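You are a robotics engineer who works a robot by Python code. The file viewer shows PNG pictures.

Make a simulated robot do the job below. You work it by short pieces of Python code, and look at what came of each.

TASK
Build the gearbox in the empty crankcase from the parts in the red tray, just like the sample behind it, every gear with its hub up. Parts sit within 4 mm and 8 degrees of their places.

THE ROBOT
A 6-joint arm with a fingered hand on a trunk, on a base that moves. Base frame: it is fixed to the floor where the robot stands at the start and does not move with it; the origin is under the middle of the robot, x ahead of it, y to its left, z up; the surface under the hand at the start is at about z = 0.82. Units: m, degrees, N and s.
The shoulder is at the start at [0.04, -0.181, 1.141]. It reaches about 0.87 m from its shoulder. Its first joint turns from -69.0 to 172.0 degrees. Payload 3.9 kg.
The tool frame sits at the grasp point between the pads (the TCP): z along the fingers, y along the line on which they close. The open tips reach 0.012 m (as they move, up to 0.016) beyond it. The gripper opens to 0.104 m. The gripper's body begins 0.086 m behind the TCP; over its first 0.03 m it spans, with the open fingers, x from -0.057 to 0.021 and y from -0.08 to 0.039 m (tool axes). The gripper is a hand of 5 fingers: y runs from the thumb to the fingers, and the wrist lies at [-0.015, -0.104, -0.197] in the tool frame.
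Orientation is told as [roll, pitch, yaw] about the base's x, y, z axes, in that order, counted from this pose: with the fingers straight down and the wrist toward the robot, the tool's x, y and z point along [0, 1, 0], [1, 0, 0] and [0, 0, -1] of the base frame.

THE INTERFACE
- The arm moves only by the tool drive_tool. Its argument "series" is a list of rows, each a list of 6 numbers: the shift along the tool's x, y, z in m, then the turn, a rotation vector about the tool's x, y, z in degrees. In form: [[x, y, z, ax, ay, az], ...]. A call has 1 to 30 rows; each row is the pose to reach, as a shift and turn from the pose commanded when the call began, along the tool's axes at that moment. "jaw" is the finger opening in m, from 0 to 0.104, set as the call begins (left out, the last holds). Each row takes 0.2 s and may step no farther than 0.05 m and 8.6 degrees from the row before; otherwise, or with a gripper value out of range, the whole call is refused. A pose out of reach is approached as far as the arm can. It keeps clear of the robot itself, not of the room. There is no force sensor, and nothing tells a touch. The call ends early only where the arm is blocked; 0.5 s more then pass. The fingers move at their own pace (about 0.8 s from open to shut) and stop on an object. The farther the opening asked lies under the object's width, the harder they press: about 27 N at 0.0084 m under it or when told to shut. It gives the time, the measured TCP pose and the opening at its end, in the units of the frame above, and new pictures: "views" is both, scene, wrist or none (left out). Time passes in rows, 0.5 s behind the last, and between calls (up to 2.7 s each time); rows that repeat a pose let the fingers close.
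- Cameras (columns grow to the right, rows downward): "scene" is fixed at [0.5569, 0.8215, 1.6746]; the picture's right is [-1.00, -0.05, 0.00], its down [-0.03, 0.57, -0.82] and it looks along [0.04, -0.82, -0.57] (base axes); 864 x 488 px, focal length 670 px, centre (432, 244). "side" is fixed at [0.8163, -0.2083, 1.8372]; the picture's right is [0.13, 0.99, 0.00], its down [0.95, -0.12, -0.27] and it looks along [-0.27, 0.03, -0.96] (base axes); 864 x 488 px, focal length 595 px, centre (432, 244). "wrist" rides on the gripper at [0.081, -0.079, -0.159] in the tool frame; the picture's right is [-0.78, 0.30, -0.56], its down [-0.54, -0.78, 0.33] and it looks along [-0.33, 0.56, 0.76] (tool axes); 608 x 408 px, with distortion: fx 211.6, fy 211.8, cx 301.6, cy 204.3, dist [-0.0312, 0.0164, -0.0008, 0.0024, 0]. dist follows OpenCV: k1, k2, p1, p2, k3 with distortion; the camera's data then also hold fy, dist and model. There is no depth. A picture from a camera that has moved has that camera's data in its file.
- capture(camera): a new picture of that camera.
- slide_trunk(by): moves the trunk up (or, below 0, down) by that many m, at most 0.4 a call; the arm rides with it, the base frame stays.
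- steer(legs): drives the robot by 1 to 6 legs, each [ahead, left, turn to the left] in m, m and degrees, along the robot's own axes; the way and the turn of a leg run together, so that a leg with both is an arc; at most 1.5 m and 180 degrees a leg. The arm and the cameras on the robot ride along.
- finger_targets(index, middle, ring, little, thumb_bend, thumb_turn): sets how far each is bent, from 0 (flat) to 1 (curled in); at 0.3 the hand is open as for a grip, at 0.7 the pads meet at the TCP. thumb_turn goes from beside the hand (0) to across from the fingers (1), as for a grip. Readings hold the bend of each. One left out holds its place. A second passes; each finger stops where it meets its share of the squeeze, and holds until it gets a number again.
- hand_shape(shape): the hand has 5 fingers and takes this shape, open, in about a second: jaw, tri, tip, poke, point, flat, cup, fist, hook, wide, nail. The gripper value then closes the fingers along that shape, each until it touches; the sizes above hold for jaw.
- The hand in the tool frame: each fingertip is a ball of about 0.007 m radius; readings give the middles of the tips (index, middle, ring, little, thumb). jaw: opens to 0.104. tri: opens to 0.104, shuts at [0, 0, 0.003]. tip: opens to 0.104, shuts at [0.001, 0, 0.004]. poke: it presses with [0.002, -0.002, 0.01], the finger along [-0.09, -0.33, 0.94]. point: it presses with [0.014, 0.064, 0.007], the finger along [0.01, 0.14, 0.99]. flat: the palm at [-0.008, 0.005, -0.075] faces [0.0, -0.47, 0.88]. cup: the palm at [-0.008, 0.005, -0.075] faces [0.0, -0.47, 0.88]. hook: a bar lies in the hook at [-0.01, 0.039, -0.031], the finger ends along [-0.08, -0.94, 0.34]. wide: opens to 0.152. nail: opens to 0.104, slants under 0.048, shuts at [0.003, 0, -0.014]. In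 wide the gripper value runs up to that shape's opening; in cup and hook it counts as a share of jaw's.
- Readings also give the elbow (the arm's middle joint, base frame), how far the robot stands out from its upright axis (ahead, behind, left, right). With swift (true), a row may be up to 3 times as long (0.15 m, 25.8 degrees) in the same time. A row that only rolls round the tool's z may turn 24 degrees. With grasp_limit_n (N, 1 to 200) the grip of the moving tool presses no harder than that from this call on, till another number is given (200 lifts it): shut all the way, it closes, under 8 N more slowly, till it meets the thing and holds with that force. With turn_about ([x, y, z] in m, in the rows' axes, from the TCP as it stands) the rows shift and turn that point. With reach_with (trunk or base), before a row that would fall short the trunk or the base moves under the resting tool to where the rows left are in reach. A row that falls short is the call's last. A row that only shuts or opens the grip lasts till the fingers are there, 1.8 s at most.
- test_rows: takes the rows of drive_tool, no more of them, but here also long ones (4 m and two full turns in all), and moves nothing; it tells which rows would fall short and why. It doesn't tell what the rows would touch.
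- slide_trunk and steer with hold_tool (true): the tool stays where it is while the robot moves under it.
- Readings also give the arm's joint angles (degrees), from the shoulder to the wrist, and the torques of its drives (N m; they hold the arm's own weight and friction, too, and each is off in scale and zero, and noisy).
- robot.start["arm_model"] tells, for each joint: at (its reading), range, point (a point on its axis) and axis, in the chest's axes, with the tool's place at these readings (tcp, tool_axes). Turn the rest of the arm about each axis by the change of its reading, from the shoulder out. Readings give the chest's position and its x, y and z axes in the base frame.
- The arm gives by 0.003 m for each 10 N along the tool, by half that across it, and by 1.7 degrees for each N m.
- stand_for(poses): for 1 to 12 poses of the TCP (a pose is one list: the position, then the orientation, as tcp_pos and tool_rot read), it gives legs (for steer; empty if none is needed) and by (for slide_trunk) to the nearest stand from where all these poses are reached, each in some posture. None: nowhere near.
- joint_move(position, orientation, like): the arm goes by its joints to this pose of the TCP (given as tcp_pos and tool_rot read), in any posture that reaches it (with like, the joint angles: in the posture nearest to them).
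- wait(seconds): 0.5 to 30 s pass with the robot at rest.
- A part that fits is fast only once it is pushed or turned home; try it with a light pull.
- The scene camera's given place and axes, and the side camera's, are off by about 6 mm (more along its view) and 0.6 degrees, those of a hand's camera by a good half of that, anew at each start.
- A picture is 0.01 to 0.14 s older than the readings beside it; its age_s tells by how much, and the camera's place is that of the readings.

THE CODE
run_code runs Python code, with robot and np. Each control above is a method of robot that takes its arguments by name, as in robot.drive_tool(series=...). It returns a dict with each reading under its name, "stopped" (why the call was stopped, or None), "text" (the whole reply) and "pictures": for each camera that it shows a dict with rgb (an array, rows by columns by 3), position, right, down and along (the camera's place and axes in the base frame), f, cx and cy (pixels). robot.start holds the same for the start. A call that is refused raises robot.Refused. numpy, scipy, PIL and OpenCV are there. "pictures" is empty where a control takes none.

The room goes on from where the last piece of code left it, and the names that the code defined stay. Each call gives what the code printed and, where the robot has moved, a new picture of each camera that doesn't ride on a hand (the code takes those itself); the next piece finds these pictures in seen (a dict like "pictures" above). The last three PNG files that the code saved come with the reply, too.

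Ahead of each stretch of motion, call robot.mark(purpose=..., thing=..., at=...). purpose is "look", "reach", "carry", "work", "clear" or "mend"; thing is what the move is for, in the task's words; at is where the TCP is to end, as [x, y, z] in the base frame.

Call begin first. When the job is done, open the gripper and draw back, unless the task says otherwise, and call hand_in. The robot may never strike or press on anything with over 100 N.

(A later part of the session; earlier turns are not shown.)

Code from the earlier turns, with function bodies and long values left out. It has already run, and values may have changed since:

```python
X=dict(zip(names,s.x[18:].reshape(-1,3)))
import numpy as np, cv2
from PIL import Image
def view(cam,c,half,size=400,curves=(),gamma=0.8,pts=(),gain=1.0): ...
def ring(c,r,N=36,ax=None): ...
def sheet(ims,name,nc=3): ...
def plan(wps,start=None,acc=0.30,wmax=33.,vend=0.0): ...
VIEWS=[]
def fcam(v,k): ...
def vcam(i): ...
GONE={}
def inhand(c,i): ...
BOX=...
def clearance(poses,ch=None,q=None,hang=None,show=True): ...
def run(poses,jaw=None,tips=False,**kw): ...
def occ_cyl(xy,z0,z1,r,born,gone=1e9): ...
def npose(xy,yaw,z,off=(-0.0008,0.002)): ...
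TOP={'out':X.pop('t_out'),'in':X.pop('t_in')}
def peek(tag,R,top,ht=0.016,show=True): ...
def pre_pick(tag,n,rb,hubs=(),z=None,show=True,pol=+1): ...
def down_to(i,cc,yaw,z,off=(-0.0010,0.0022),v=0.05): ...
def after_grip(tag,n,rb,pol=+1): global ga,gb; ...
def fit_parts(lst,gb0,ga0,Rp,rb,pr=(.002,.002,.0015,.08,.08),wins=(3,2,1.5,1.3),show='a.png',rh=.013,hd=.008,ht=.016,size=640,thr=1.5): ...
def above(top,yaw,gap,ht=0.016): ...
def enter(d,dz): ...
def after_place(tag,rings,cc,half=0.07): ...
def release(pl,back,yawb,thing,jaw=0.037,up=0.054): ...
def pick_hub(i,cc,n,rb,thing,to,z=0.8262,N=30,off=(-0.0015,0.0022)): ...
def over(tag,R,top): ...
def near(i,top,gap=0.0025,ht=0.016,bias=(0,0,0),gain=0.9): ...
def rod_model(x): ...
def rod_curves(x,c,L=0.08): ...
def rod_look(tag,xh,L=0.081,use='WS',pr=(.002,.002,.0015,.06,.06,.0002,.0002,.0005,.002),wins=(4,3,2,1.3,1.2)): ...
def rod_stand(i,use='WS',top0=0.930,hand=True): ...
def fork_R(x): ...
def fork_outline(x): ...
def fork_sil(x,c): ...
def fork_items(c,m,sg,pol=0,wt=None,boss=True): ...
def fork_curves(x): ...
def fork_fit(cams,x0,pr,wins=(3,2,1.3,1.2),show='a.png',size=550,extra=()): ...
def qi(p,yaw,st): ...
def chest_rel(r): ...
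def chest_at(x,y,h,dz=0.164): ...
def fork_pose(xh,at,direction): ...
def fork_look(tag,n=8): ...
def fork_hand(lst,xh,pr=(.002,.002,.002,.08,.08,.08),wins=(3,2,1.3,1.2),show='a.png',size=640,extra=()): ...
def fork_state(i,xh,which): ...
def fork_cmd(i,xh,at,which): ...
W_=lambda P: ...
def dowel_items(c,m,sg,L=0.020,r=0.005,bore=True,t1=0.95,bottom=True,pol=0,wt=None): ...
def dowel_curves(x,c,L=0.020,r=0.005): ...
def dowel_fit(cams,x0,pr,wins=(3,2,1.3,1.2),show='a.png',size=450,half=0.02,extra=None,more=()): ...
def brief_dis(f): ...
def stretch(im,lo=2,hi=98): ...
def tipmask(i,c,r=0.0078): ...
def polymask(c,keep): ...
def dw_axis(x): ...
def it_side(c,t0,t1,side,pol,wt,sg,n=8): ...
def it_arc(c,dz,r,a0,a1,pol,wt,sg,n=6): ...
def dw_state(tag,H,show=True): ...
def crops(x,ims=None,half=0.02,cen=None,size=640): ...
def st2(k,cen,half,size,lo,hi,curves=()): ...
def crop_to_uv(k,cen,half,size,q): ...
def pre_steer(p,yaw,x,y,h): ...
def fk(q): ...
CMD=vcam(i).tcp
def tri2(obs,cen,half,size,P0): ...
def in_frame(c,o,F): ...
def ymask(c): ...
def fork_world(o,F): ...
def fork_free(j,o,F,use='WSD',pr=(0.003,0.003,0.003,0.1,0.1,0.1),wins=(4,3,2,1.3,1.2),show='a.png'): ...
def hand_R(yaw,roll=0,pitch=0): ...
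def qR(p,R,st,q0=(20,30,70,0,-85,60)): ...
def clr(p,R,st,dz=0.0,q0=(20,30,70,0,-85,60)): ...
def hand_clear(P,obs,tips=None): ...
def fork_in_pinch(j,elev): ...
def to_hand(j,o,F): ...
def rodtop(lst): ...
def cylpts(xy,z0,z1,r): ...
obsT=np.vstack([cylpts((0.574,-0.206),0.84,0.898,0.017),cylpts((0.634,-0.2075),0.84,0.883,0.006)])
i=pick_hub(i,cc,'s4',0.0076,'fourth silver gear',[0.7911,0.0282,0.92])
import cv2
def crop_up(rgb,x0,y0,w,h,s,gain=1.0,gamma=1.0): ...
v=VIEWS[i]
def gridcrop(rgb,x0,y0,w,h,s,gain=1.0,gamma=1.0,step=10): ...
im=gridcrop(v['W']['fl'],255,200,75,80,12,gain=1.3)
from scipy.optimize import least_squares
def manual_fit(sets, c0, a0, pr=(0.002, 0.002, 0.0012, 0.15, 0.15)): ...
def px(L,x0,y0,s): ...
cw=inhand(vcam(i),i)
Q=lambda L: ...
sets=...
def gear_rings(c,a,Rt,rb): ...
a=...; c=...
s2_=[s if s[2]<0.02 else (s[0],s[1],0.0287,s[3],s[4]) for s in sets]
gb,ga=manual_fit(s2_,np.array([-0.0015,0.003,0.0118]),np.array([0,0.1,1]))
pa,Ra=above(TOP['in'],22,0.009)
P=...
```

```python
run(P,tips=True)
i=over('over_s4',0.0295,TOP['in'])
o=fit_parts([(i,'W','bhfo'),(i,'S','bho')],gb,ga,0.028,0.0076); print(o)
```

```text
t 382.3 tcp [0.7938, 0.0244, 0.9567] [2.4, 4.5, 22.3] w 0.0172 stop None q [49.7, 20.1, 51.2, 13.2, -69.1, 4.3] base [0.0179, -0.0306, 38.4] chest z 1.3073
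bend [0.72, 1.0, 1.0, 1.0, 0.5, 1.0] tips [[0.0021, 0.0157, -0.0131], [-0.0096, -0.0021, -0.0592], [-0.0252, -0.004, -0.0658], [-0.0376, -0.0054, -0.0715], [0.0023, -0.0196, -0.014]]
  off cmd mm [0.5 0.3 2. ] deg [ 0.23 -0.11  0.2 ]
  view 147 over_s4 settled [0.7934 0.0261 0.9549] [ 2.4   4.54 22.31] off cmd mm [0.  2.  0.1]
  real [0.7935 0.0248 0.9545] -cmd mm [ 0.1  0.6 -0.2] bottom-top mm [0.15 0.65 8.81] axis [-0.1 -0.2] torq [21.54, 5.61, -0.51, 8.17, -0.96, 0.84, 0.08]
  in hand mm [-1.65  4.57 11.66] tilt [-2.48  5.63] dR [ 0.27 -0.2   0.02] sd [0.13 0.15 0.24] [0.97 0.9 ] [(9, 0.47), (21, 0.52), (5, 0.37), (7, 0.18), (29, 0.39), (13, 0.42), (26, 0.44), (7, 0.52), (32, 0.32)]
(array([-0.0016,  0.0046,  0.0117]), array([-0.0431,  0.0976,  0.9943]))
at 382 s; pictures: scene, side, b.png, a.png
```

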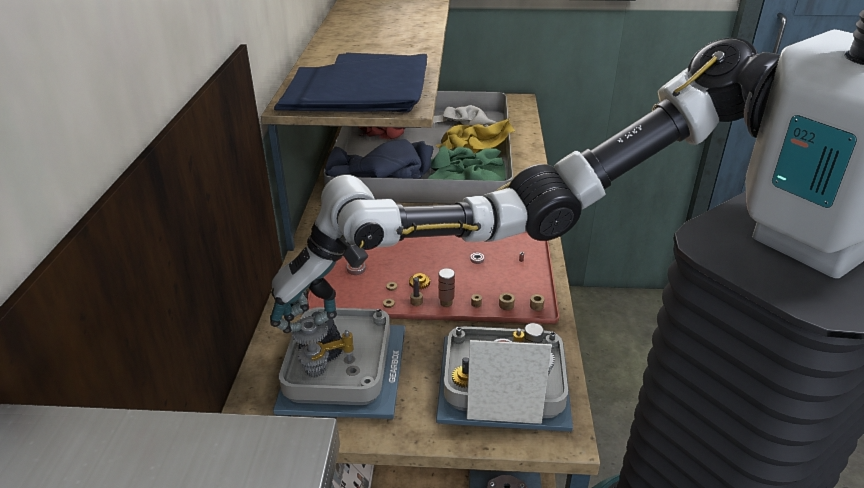

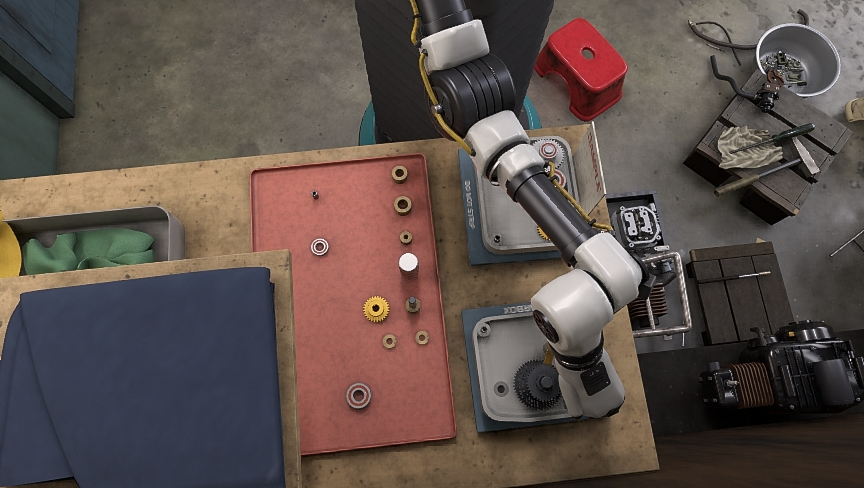

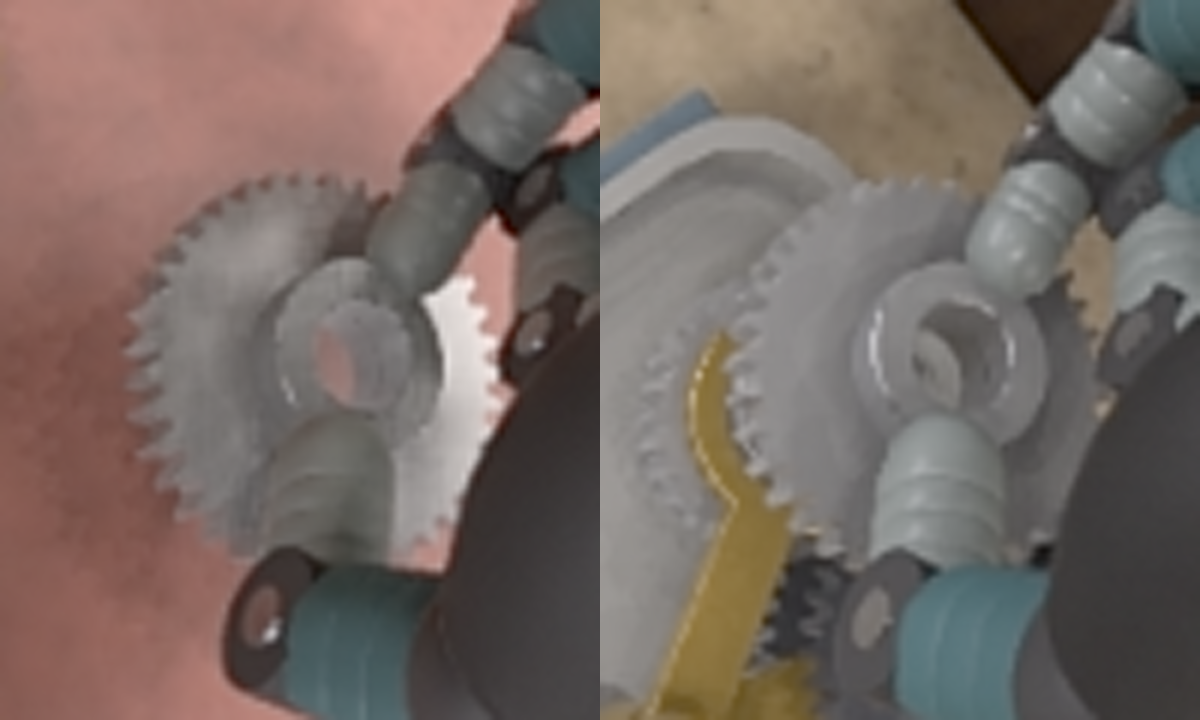

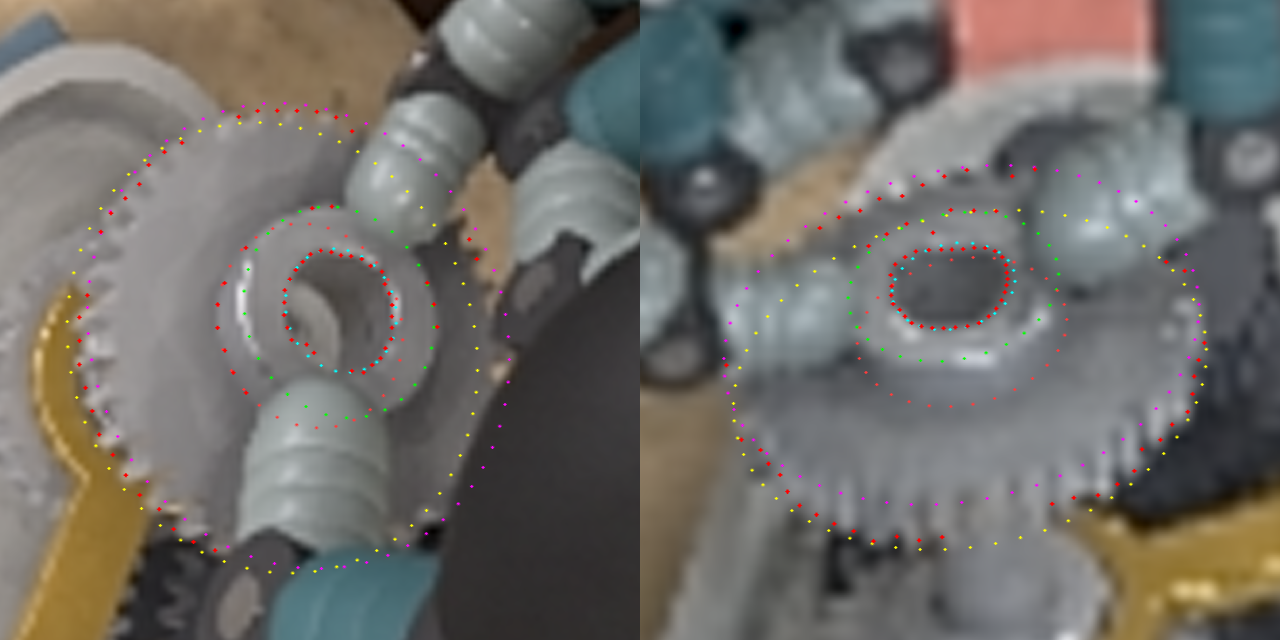

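```python
v=VIEWS[i]
im=gridcrop(v['W']['fl'],255,200,75,80,12,gain=1.5)
Image.fromarray(im).save('b.png')
c,a=o
cw=inhand(vcam(i),i)
sheet([view(k,c-0.006*a,0.04,640,gear_rings(c,a,0.029,0.0076),gain=1.3) for k in (cw,inhand(fcam(v,'S'),i))],'a.png',2)
```

```text
at 382 s; pictures: b.png, a.png
```

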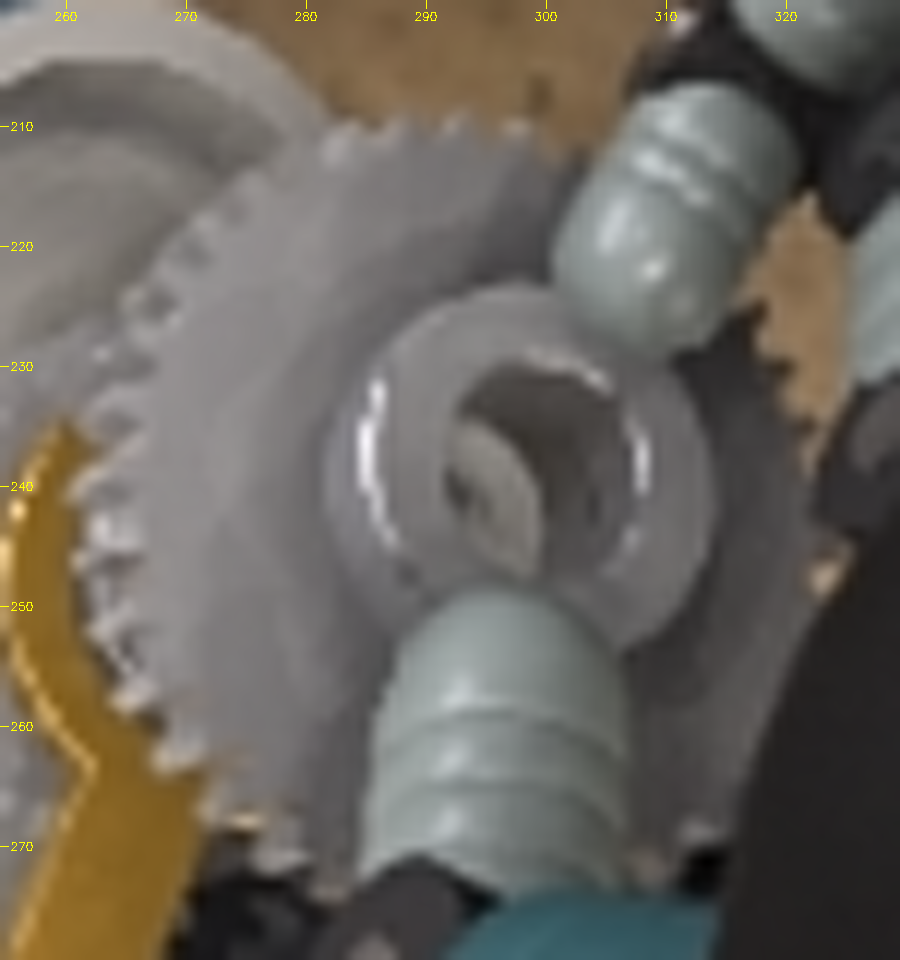

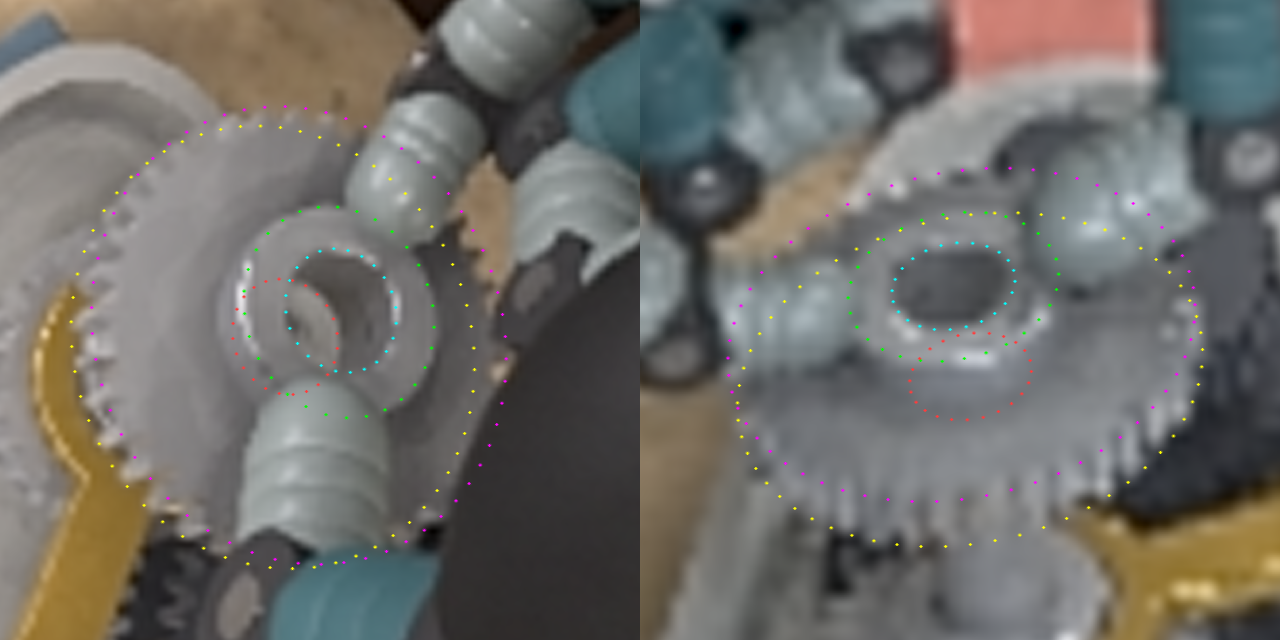

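```python
gb,ga=o
near(i,TOP['in'])
i=peek('near_s4',0.0295,TOP['in'])
```

```text
t 383.2 tcp [0.7925, 0.0267, 0.9496] [5.3, 3.2, 22.5] w 0.0172 stop None q [48.0, 21.1, 52.4, 16.9, -67.3, 4.5] base [0.0179, -0.0306, 38.4] chest z 1.3073
  off cmd mm [-0.8  1.8  1.5] deg [-0.02  0.36  0.21]
  view 148 near_s4 settled [0.7925 0.0268 0.9484] [ 5.25  3.15 22.48] off cmd mm [-0.8  1.9  0.3]
  real [0.7931 0.0261 0.9481] -cmd mm [-0.2  1.3  0. ] bottom-top mm [-0.38  0.6   2.74] axis [0.5 0.6] torq [21.32, 5.25, -0.77, 8.17, -0.95, 0.85, 0.08]
at 383 s; pictures: scene, side, b.png
```

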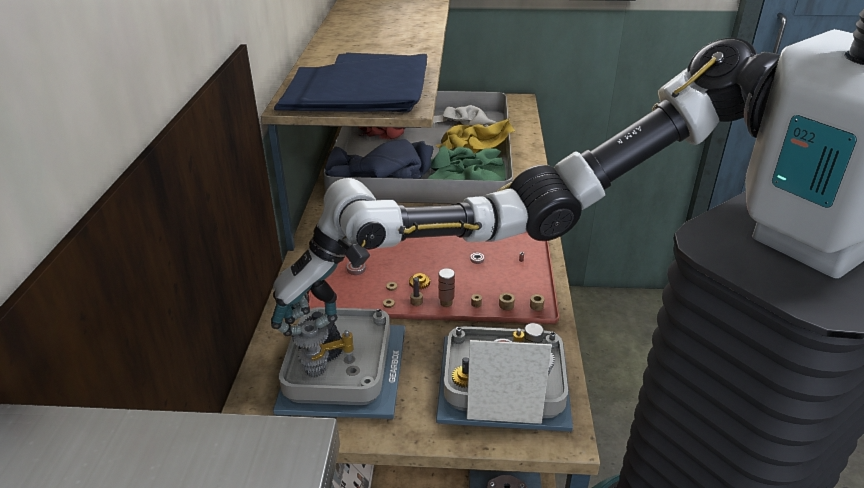

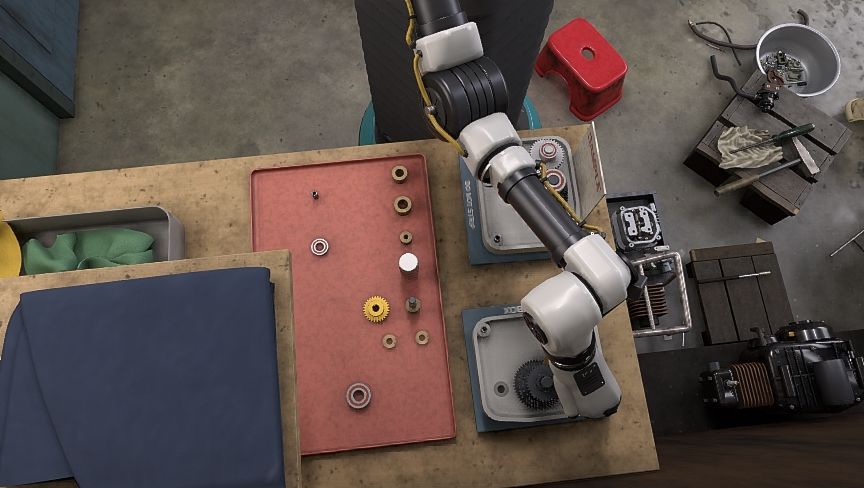

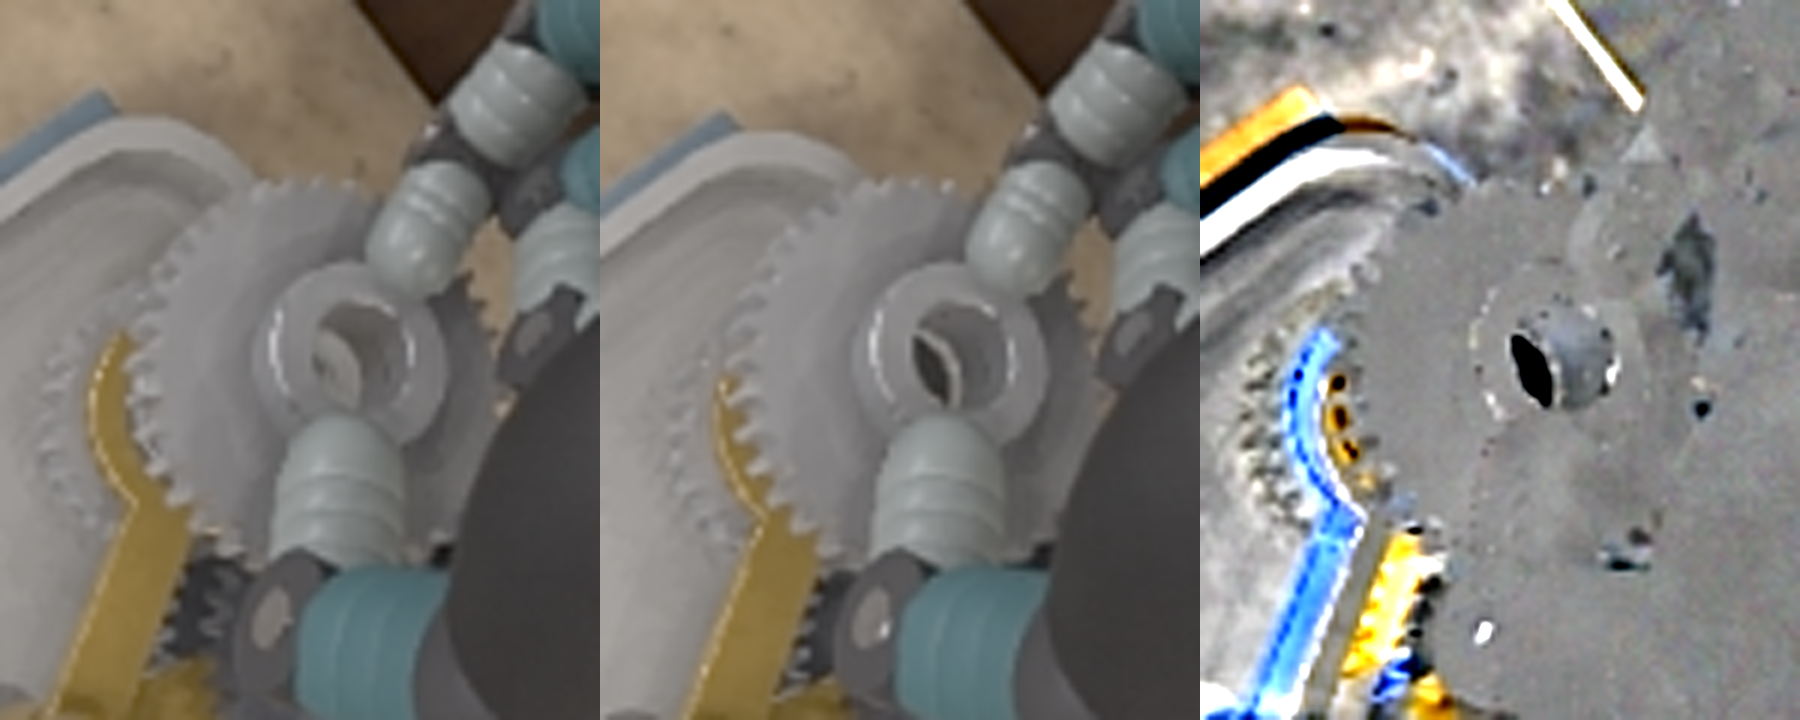

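```python
enter((0.0,-0.0008),0.010)
i=peek('enter_s4',0.0295,TOP['in'])
```

```text
t 384.2 tcp [0.7922, 0.0248, 0.9392] [5.3, 3.2, 22.5] w 0.0172 stop None q [47.8, 21.0, 50.9, 17.1, -65.7, 4.2] base [0.0179, -0.0306, 38.4] chest z 1.3073
  off cmd mm [-1.1  0.7  1.1] deg [-0.02  0.36  0.21]
  view 149 enter_s4 settled [0.7925 0.0265 0.939 ] [ 5.26  3.18 22.38] off cmd mm [-0.8  2.5  0.9]
  real [0.7933 0.0252 0.9384] -cmd mm [0.  1.1 0.3] bottom-top mm [-0.15 -0.33 -7.01] axis [0.5 0.6] torq [21.43, 5.52, -0.42, 8.21, -0.91, 0.95, 0.02]
at 384 s; pictures: scene, side, b.png
```

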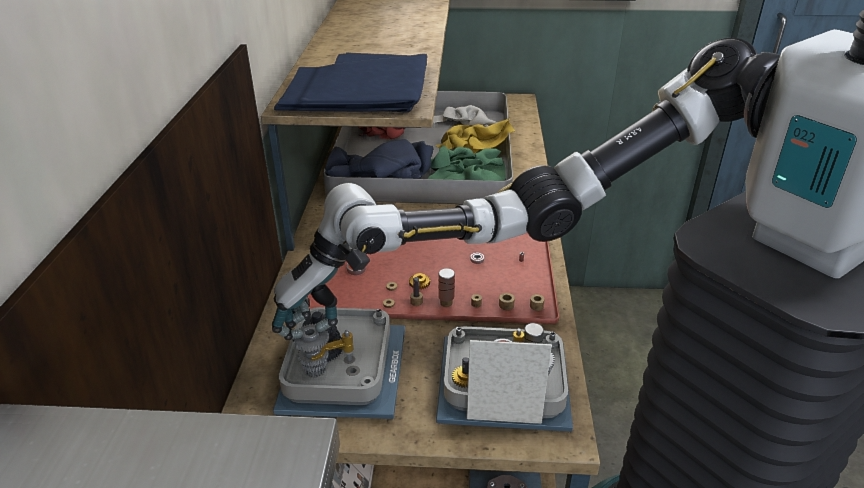

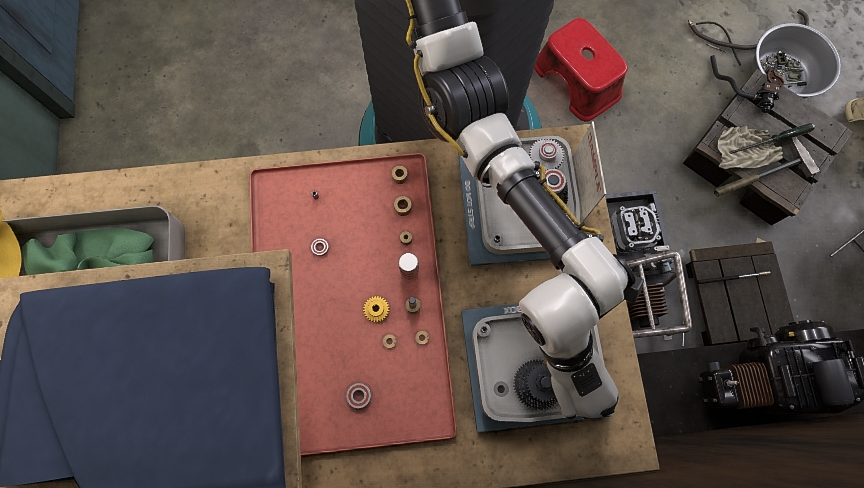

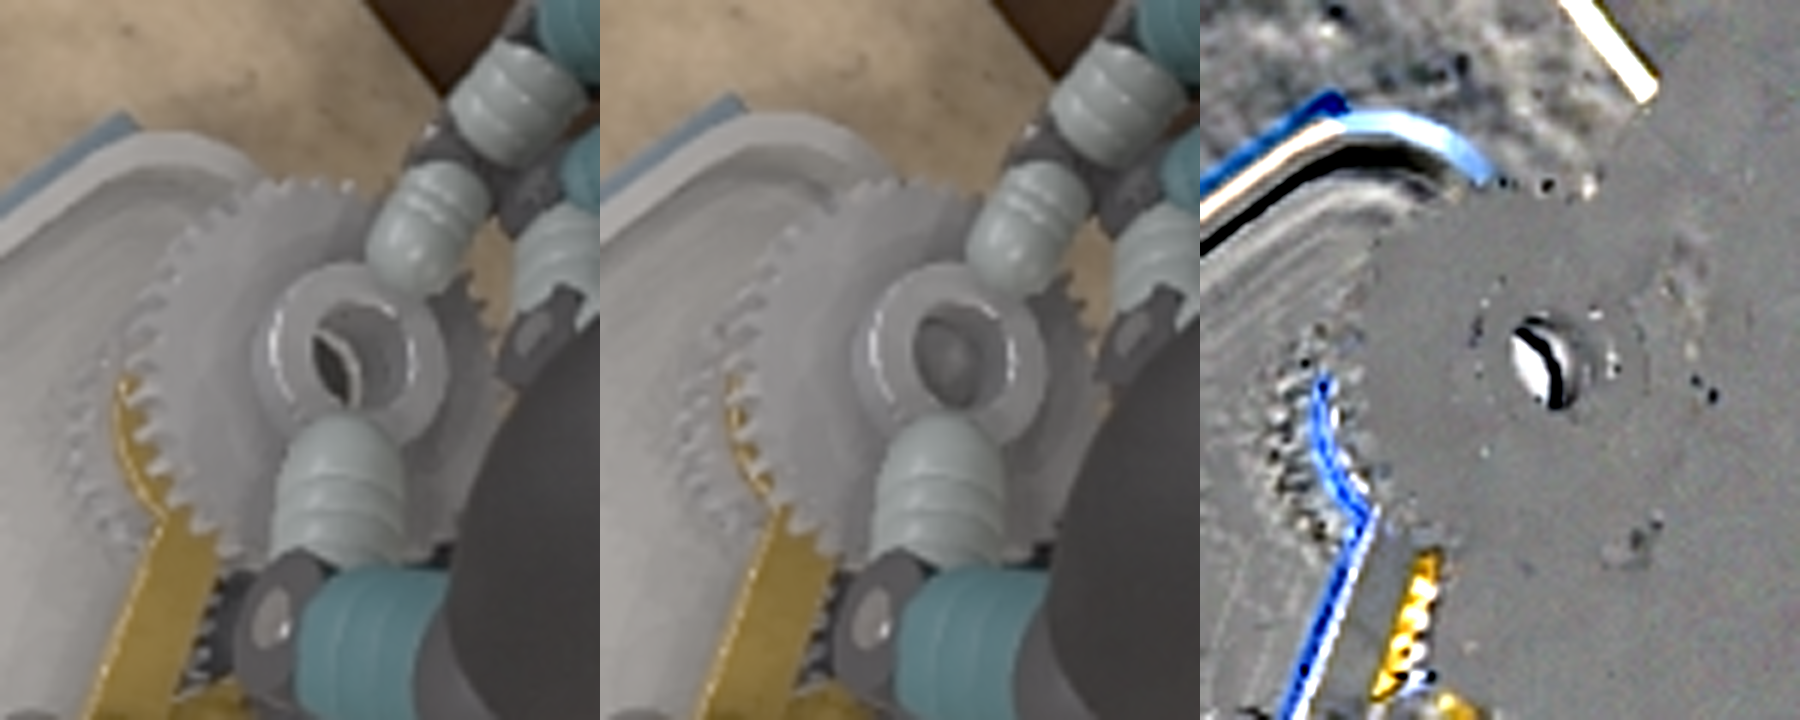

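```python
p,R=CMD
pl=np.array([p[0]+0.0001,p[1]+0.0002,0.9205])
back=np.array([0.772,-0.012,0.985])
release(pl,back,10,'fourth silver gear')
occ_cyl(TOP['in'][:2],0.9133,0.9215,0.030,len(VIEWS))
c0=np.array([*TOP['in'][:2],0.9293])
i=after_place('placed_s4',[ring(c0,0.013,30),ring(c0-[0,0,0.008],0.0292,50),ring(TOP['in'],0.0075,20)],c0,half=0.06)
```

```text
t 385.3 tcp [0.7933, 0.0253, 0.9225] [5.3, 3.2, 22.5] w 0.0171 stop None q [47.9, 20.5, 47.6, 17.1, -62.5, 3.3] base [0.0179, -0.0306, 38.4] chest z 1.3073
  off cmd mm [-0.1  1.   2. ] deg [-0.02  0.36  0.21]
t 387.9 tcp [0.7722, -0.0107, 0.9857] [-0.1, -0.2, 10.2] w 0.0362 stop None q [38.7, 21.9, 72.2, 5.2, -76.6, 20.2] base [0.0179, -0.0306, 38.4] chest z 1.3073
bend [0.66, 0.93, 0.95, 0.96, 0.45, 1.0] tips [[0.0019, 0.0262, -0.0141], [-0.0089, -0.0036, -0.0473], [-0.0256, -0.0071, -0.0553], [-0.0355, -0.0086, -0.0613], [0.0022, -0.026, -0.0137]]
  off cmd mm [0.2 1.3 0.7] deg [-0.06 -0.21  0.2 ]
  view 150 placed_s4 settled [ 0.7735 -0.01    0.9841] [-0.01 -0.06  9.97] off cmd mm [ 1.5  2.  -0.9]
  pnp 150 mm [-0.48 -0.55  0.07] deg [-0.08 -0.01  0.08] sd [0.3  0.2  0.53] {'h_drum': (32, 0.05), 'h_dB': (32, 0.15), 'ringB': (32, 0.08), 'bL': (32, 0.13)}
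at 388 s; pictures: scene, side, a.png
```

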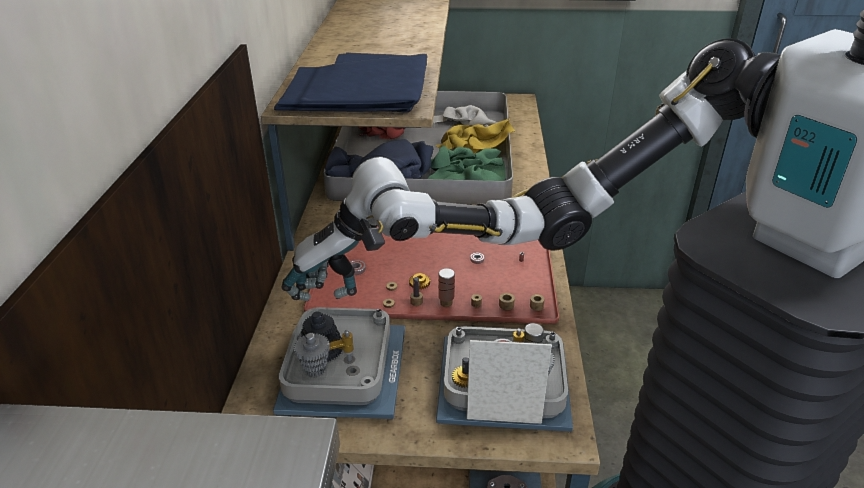

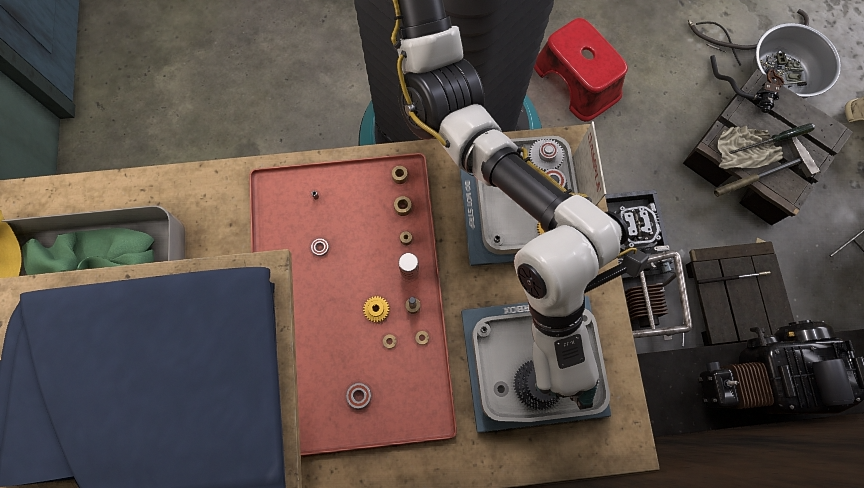

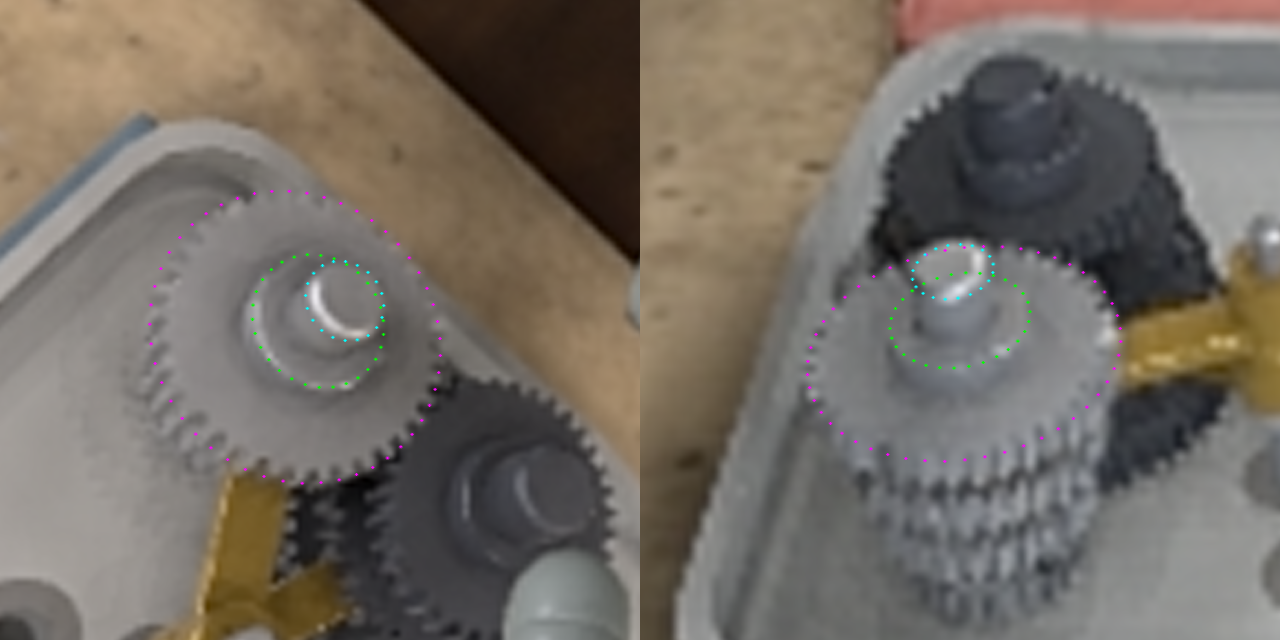

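```python
for yaw in (-12,-22,-32):
    pp=npose(X['bL'],yaw,0.843)
    P=plan([(np.array([0.77,-0.16,0.97]),(yaw+10)/2,0.25,0.06),(np.array([pp[0],pp[1]+0.008,0.885]),yaw,0.18,0.025),(pp,yaw,0.08)],acc=0.35)
    clearance(P+[(np.array([pp[0],pp[1],0.819]),P[-1][1])])
print(BOX)
brief_dis(down_to); brief_dis(after_grip); brief_dis(npose)
```

```text
rows 14 err 0.0 qmin [ 11.  23.  50.   6. -77.  21.] qmax [ 38.  50.  80.  26. -44.  41.] qend [ 16.  44.  50.  23. -44.  34.] near {'shelf': (0.016, 9, 10), 'bracket': (0.025, 9, 10), 'table': (0.009, 13, 3)}
rows 14 err 0.0 qmin [ 13.  23.  49.   6. -77.  21.] qmax [ 38.  48.  79.  19. -48.  50.] qend [ 18.  42.  49.  14. -48.  47.] near {'shelf': (0.028, 9, 10), 'table': (0.009, 13, 3)}
rows 14 err 0.0 qmin [ 16.  23.  46.   6. -78.  21.] qmax [ 38.  45.  78.  12. -52.  59.] qend [ 21.  40.  46.   6. -52.  58.] near {'table': (0.009, 13, 3)}
{'shelf': ([0.603, -1.6, 1.138], [0.96, -0.338, 1.205]), 'bracket': ([0.628, -0.4, 1.115], [0.96, -0.368, 1.14]), 'post': ([0.91, -0.39, 0.8], [0.96, -0.34, 1.13]), 'wall': ([0.93, -2, 0], [1.2, 2, 2]), 'sample': ([0.36, -0.07, 0.8], [0.58, 0.1, 0.9]), 'sample2': ([0.39, -0.04, 0.8], [0.55, 0.085, 0.942]), 'sign': ([0.41, 0.09, 0.8], [0.54, 0.105, 1.005]), 'bin': ([0.37, -1.1, 0.8], [0.88, -0.56, 0.92]), 'table': ([0.325, -1.3, 0.7], [0.95, 0.17, 0.84])}
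## down_to (i, cc, yaw, z, off=(-0.001, 0.0022), v=0.05)
hframe + NULL i C1 unpack_sequence =>pt, RH; np .r_ cc None 2 binary_slice RH, off 0 [] off 1 [] 0 blist:3 @ None 2 binary_slice - z btuple:2 [] =>t; goto_real + NULL i, t C2 =>pc; CMD unpack_sequence =>p, R; plan + NULL np .r_ pc None 2 binary_slice p 2 [] 2 * pc 2 [] + 3 / btuple:2 [] R, v 0.004 btuple:4 pc, R v btuple:3 blist:2 0.2 ('acc',) C2 return_value
## after_grip (tag, n, rb, pol=1)
make_cell make_cell shot + NULL tag 6 C2 =>v; len + NULL VIEWS C1 1 - =>i; GONE .setdefault n i C2 ; pnp + NULL i False ('show',) C2 ; vcam + NULL i C1 =>c; hframe + NULL i C1 unpack_sequence =>pt, RH; fingermask + NULL i C1 =>m; c, m n rb btuple:2 <code object <lambda> at 0x7f757474d680, file "cod make_function set_function_attribute pol None 0.3 btuple:6 blist:1 =>it; fit_model + NULL it blist:0 X n [] None 2 binary_slice list_extend 0 list_append blist:0 (0.003, 0.003, 0.0002) list_extend (3, 2, 1.3) 2 ('wins', 'thr') C5 unpack_sequence =>x, sd; =>st, E; np .array x 0 [] x 1 [] X n [] 2 [] blist:3 C1 =>cc; RH .T cc, pt - @ =>gb; RH .T blist:0 (0, 0, 1.0) list_extend @ =>ga; v 'tips' [] 0 4 blist:2 [] c .tcp 1 [] .T @ pt + =>tp; print + NULL '  real' np .round pt 4 C2 '-cmd' np .round pt CMD 0 [] - 1000 * 1 C2 'moved' np .round cc X n [] - 1000 * 1 C2 st 'in hand' np .round gb 1000 * 1 C2 'tips z' np .round tp None None bslice:2 2 btuple:2 [] 4 C2 'radial' np .round np .linalg .norm tp cc - None None bslice:2 None 2 bslice:2 btuple:2 [] 1 ('axis',) C2 4 C2 'torq' R_ 'joint torques' [] C15 ; sheet + NULL c fcam + NULL v 'S' C2 btuple:2 get_iter k swap blist:0 swap get_iter for_iter =>k; view + NULL k cc blist:0 (0, 0, 0.002) list_extend - 0.04 640 ring + NULL cc rb 24 C3 blist:1 1.1 ('gain',) C6 list_append jump_backward end_for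 ; swap =>k; 'a.png' 2 C3 ; i, cc btuple:2 return_value swap ; swap =>k; reraise
## npose (xy, yaw, z, off=(-0.0008, 0.002))
np .r_ np .asarray xy C1 None 2 binary_slice Rot .from_euler 'z' yaw True ('degrees',) C3 .as_matrix C0 None 2 bslice:2 None 2 bslice:2 btuple:2 [] np .array off C1 @ - z btuple:2 [] return_value
at 388 s; pictures: none, as the robot has not moved
```

```python
yaw=-28
pp=npose(X['bL'],yaw,0.843)
P=plan([(np.array([0.77,-0.16,0.97]),-12,0.25,0.06),(np.array([pp[0],pp[1]+0.008,0.885]),yaw,0.18,0.025),(pp,yaw,0.08)],acc=0.35)
clearance(P)
robot.mark(purpose='reach',thing='large bearing',at=[0.770,-0.315,0.819])
run(P,jaw=0.048,tips=True)
i,cc=pre_pick('pre_bL','bL',0.0091,hubs=[(0.020,0),(0.020,0.0107)])
```

```text
rows 13 err 0.0 qmin [ 15.  23.  54.   6. -78.  21.] qmax [ 38.  46.  78.  14. -55.  56.] qend [ 17.  43.  54.  12. -55.  54.] near {'shelf': (0.036, 9, 10), 'table': (0.033, 12, 3)}
t 391.0 tcp [0.7703, -0.3162, 0.8439] [0.2, 0.2, -28.0] w 0.0483 stop None q [16.7, 43.4, 55.6, 12.1, -55.7, 54.9] base [0.0179, -0.0306, 38.4] chest z 1.3087
bend [0.59, 0.93, 0.95, 0.96, 0.38, 1.0] tips [[0.001, 0.0308, -0.0142], [-0.0089, -0.0036, -0.0473], [-0.0256, -0.0071, -0.0553], [-0.0355, -0.0086, -0.0613], [0.0019, -0.0318, -0.0142]]
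  off cmd mm [ 0.4 -1.2  0.9] deg [ 0.27  0.08 -0.  ]
  view 151 pre_bL settled [ 0.7712 -0.3147  0.8444] [  0.24   0.29 -28.05] off cmd mm [1.3 0.3 1.4]
  pnp 151 mm [-0.3  -1.04 -1.33] deg [-0.11 -0.09  0.09] sd [0.11 0.13 0.21] {'ringA': (31, 0.29), 'bL': (25, 0.11)}
  real [ 0.7709 -0.3157  0.843 ] -cmd [ 1.  -0.8  0. ] part [ 0.7702 -0.3129  0.8334] vs X mm [ 0.13 -0.06  0.  ] r 0.0091 [(40, 0.11)] in hand [-1.9  2.2 -9.7]
at 391 s; pictures: scene, side, a.png
```

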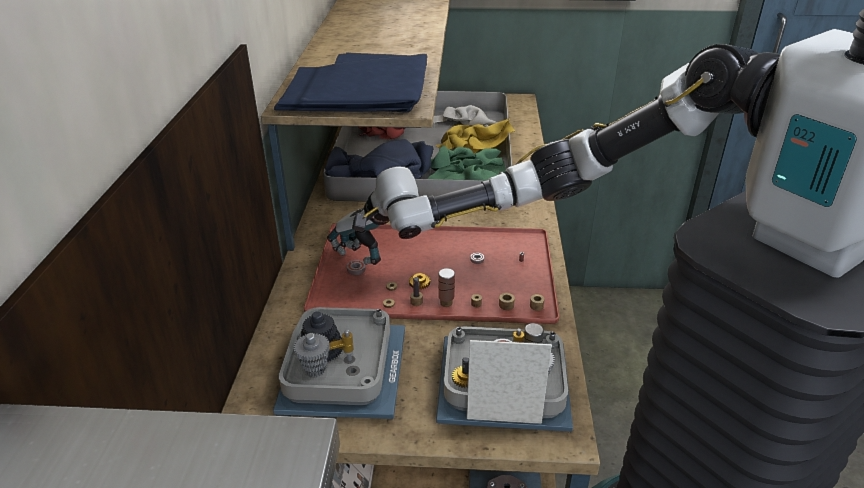

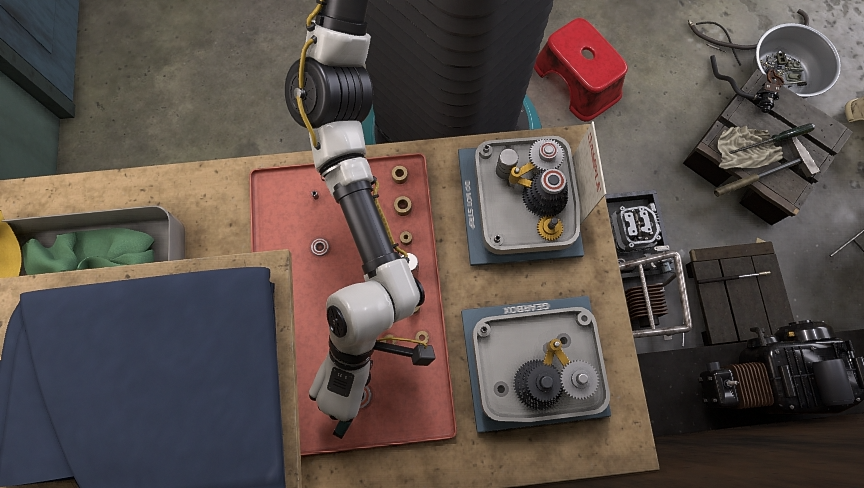

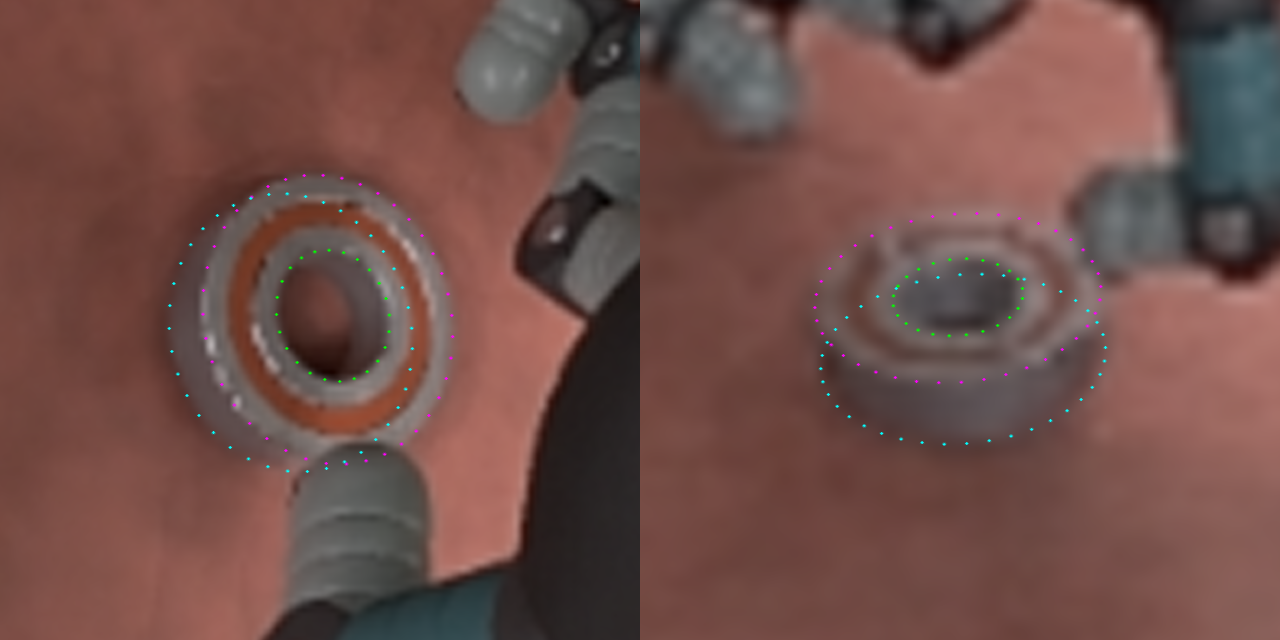

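```python
i=pick_hub(i,cc,'bL',0.0091,'large bearing',[0.7905,-0.0259,0.925],z=0.8178,N=20,off=(-0.0008,0.0019))
GONE['bL']=i-1
```

```text
t 392.0 tcp [0.7686, -0.3149, 0.8186] [0.2, 0.3, -28.0] w 0.0483 stop None q [18.5, 40.9, 49.8, 9.6, -51.3, 54.5] base [0.0179, -0.0306, 38.4] chest z 1.3087
  off cmd mm [-0.4 -0.7  0.8] deg [ 0.32  0.17 -0.  ]
t 393.5 tcp [0.769, -0.3153, 0.8185] [0.2, 0.2, -28.0] w 0.0333 stop None q [18.7, 40.8, 49.5, 9.6, -51.1, 54.4] base [0.0179, -0.0306, 38.4] chest z 1.3087
bend [0.69, 0.97, 0.99, 1.0, 0.48, 1.0] tips [[0.0022, 0.0231, -0.0137], [-0.009, -0.0038, -0.0528], [-0.0254, -0.0071, -0.0608], [-0.0344, -0.0077, -0.0671], [0.0016, -0.0248, -0.0153]]
  view 152 grip_bL settled [ 0.7684 -0.3148  0.8171] [  0.27   0.23 -28.06] off cmd mm [-0.6 -0.6 -0.7]
  real [ 0.7672 -0.3157  0.813 ] -cmd [-1.8 -1.5 -4.7] moved [-3.   2.7  0. ] [(34, 0.31)] in hand [-2.7  4.9 20.3] tips z [0.8267 0.8284] radial [0.0259 0.0223] torq [11.41, 14.51, -0.62, 5.28, -1.25, 0.56, 0.07]
t 394.9 tcp [0.7694, -0.315, 0.8411] [0.2, 0.2, -28.0] w 0.0331 stop None q [16.5, 43.1, 55.7, 11.7, -55.6, 55.3] base [0.0179, -0.0306, 38.4] chest z 1.3087
bend [0.69, 1.0, 1.0, 1.0, 0.48, 1.0] tips [[0.0022, 0.0231, -0.0137], [-0.0089, -0.003, -0.0582], [-0.0247, -0.0044, -0.065], [-0.0361, -0.0062, -0.0695], [0.0016, -0.0248, -0.0153]]
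  off cmd mm [ 0.4 -0.8  1.3] deg [ 0.27  0.08 -0.  ]
  view 153 lift_bL settled [ 0.7691 -0.314   0.8412] [  0.24   0.29 -28.11] off cmd mm [0.1 0.2 1.5]
  real [ 0.7683 -0.315   0.8373] torq [11.52, 14.61, -0.67, 5.28, -1.22, 0.52, 0.07]
at 395 s; pictures: scene, side, a.png, b.png
```

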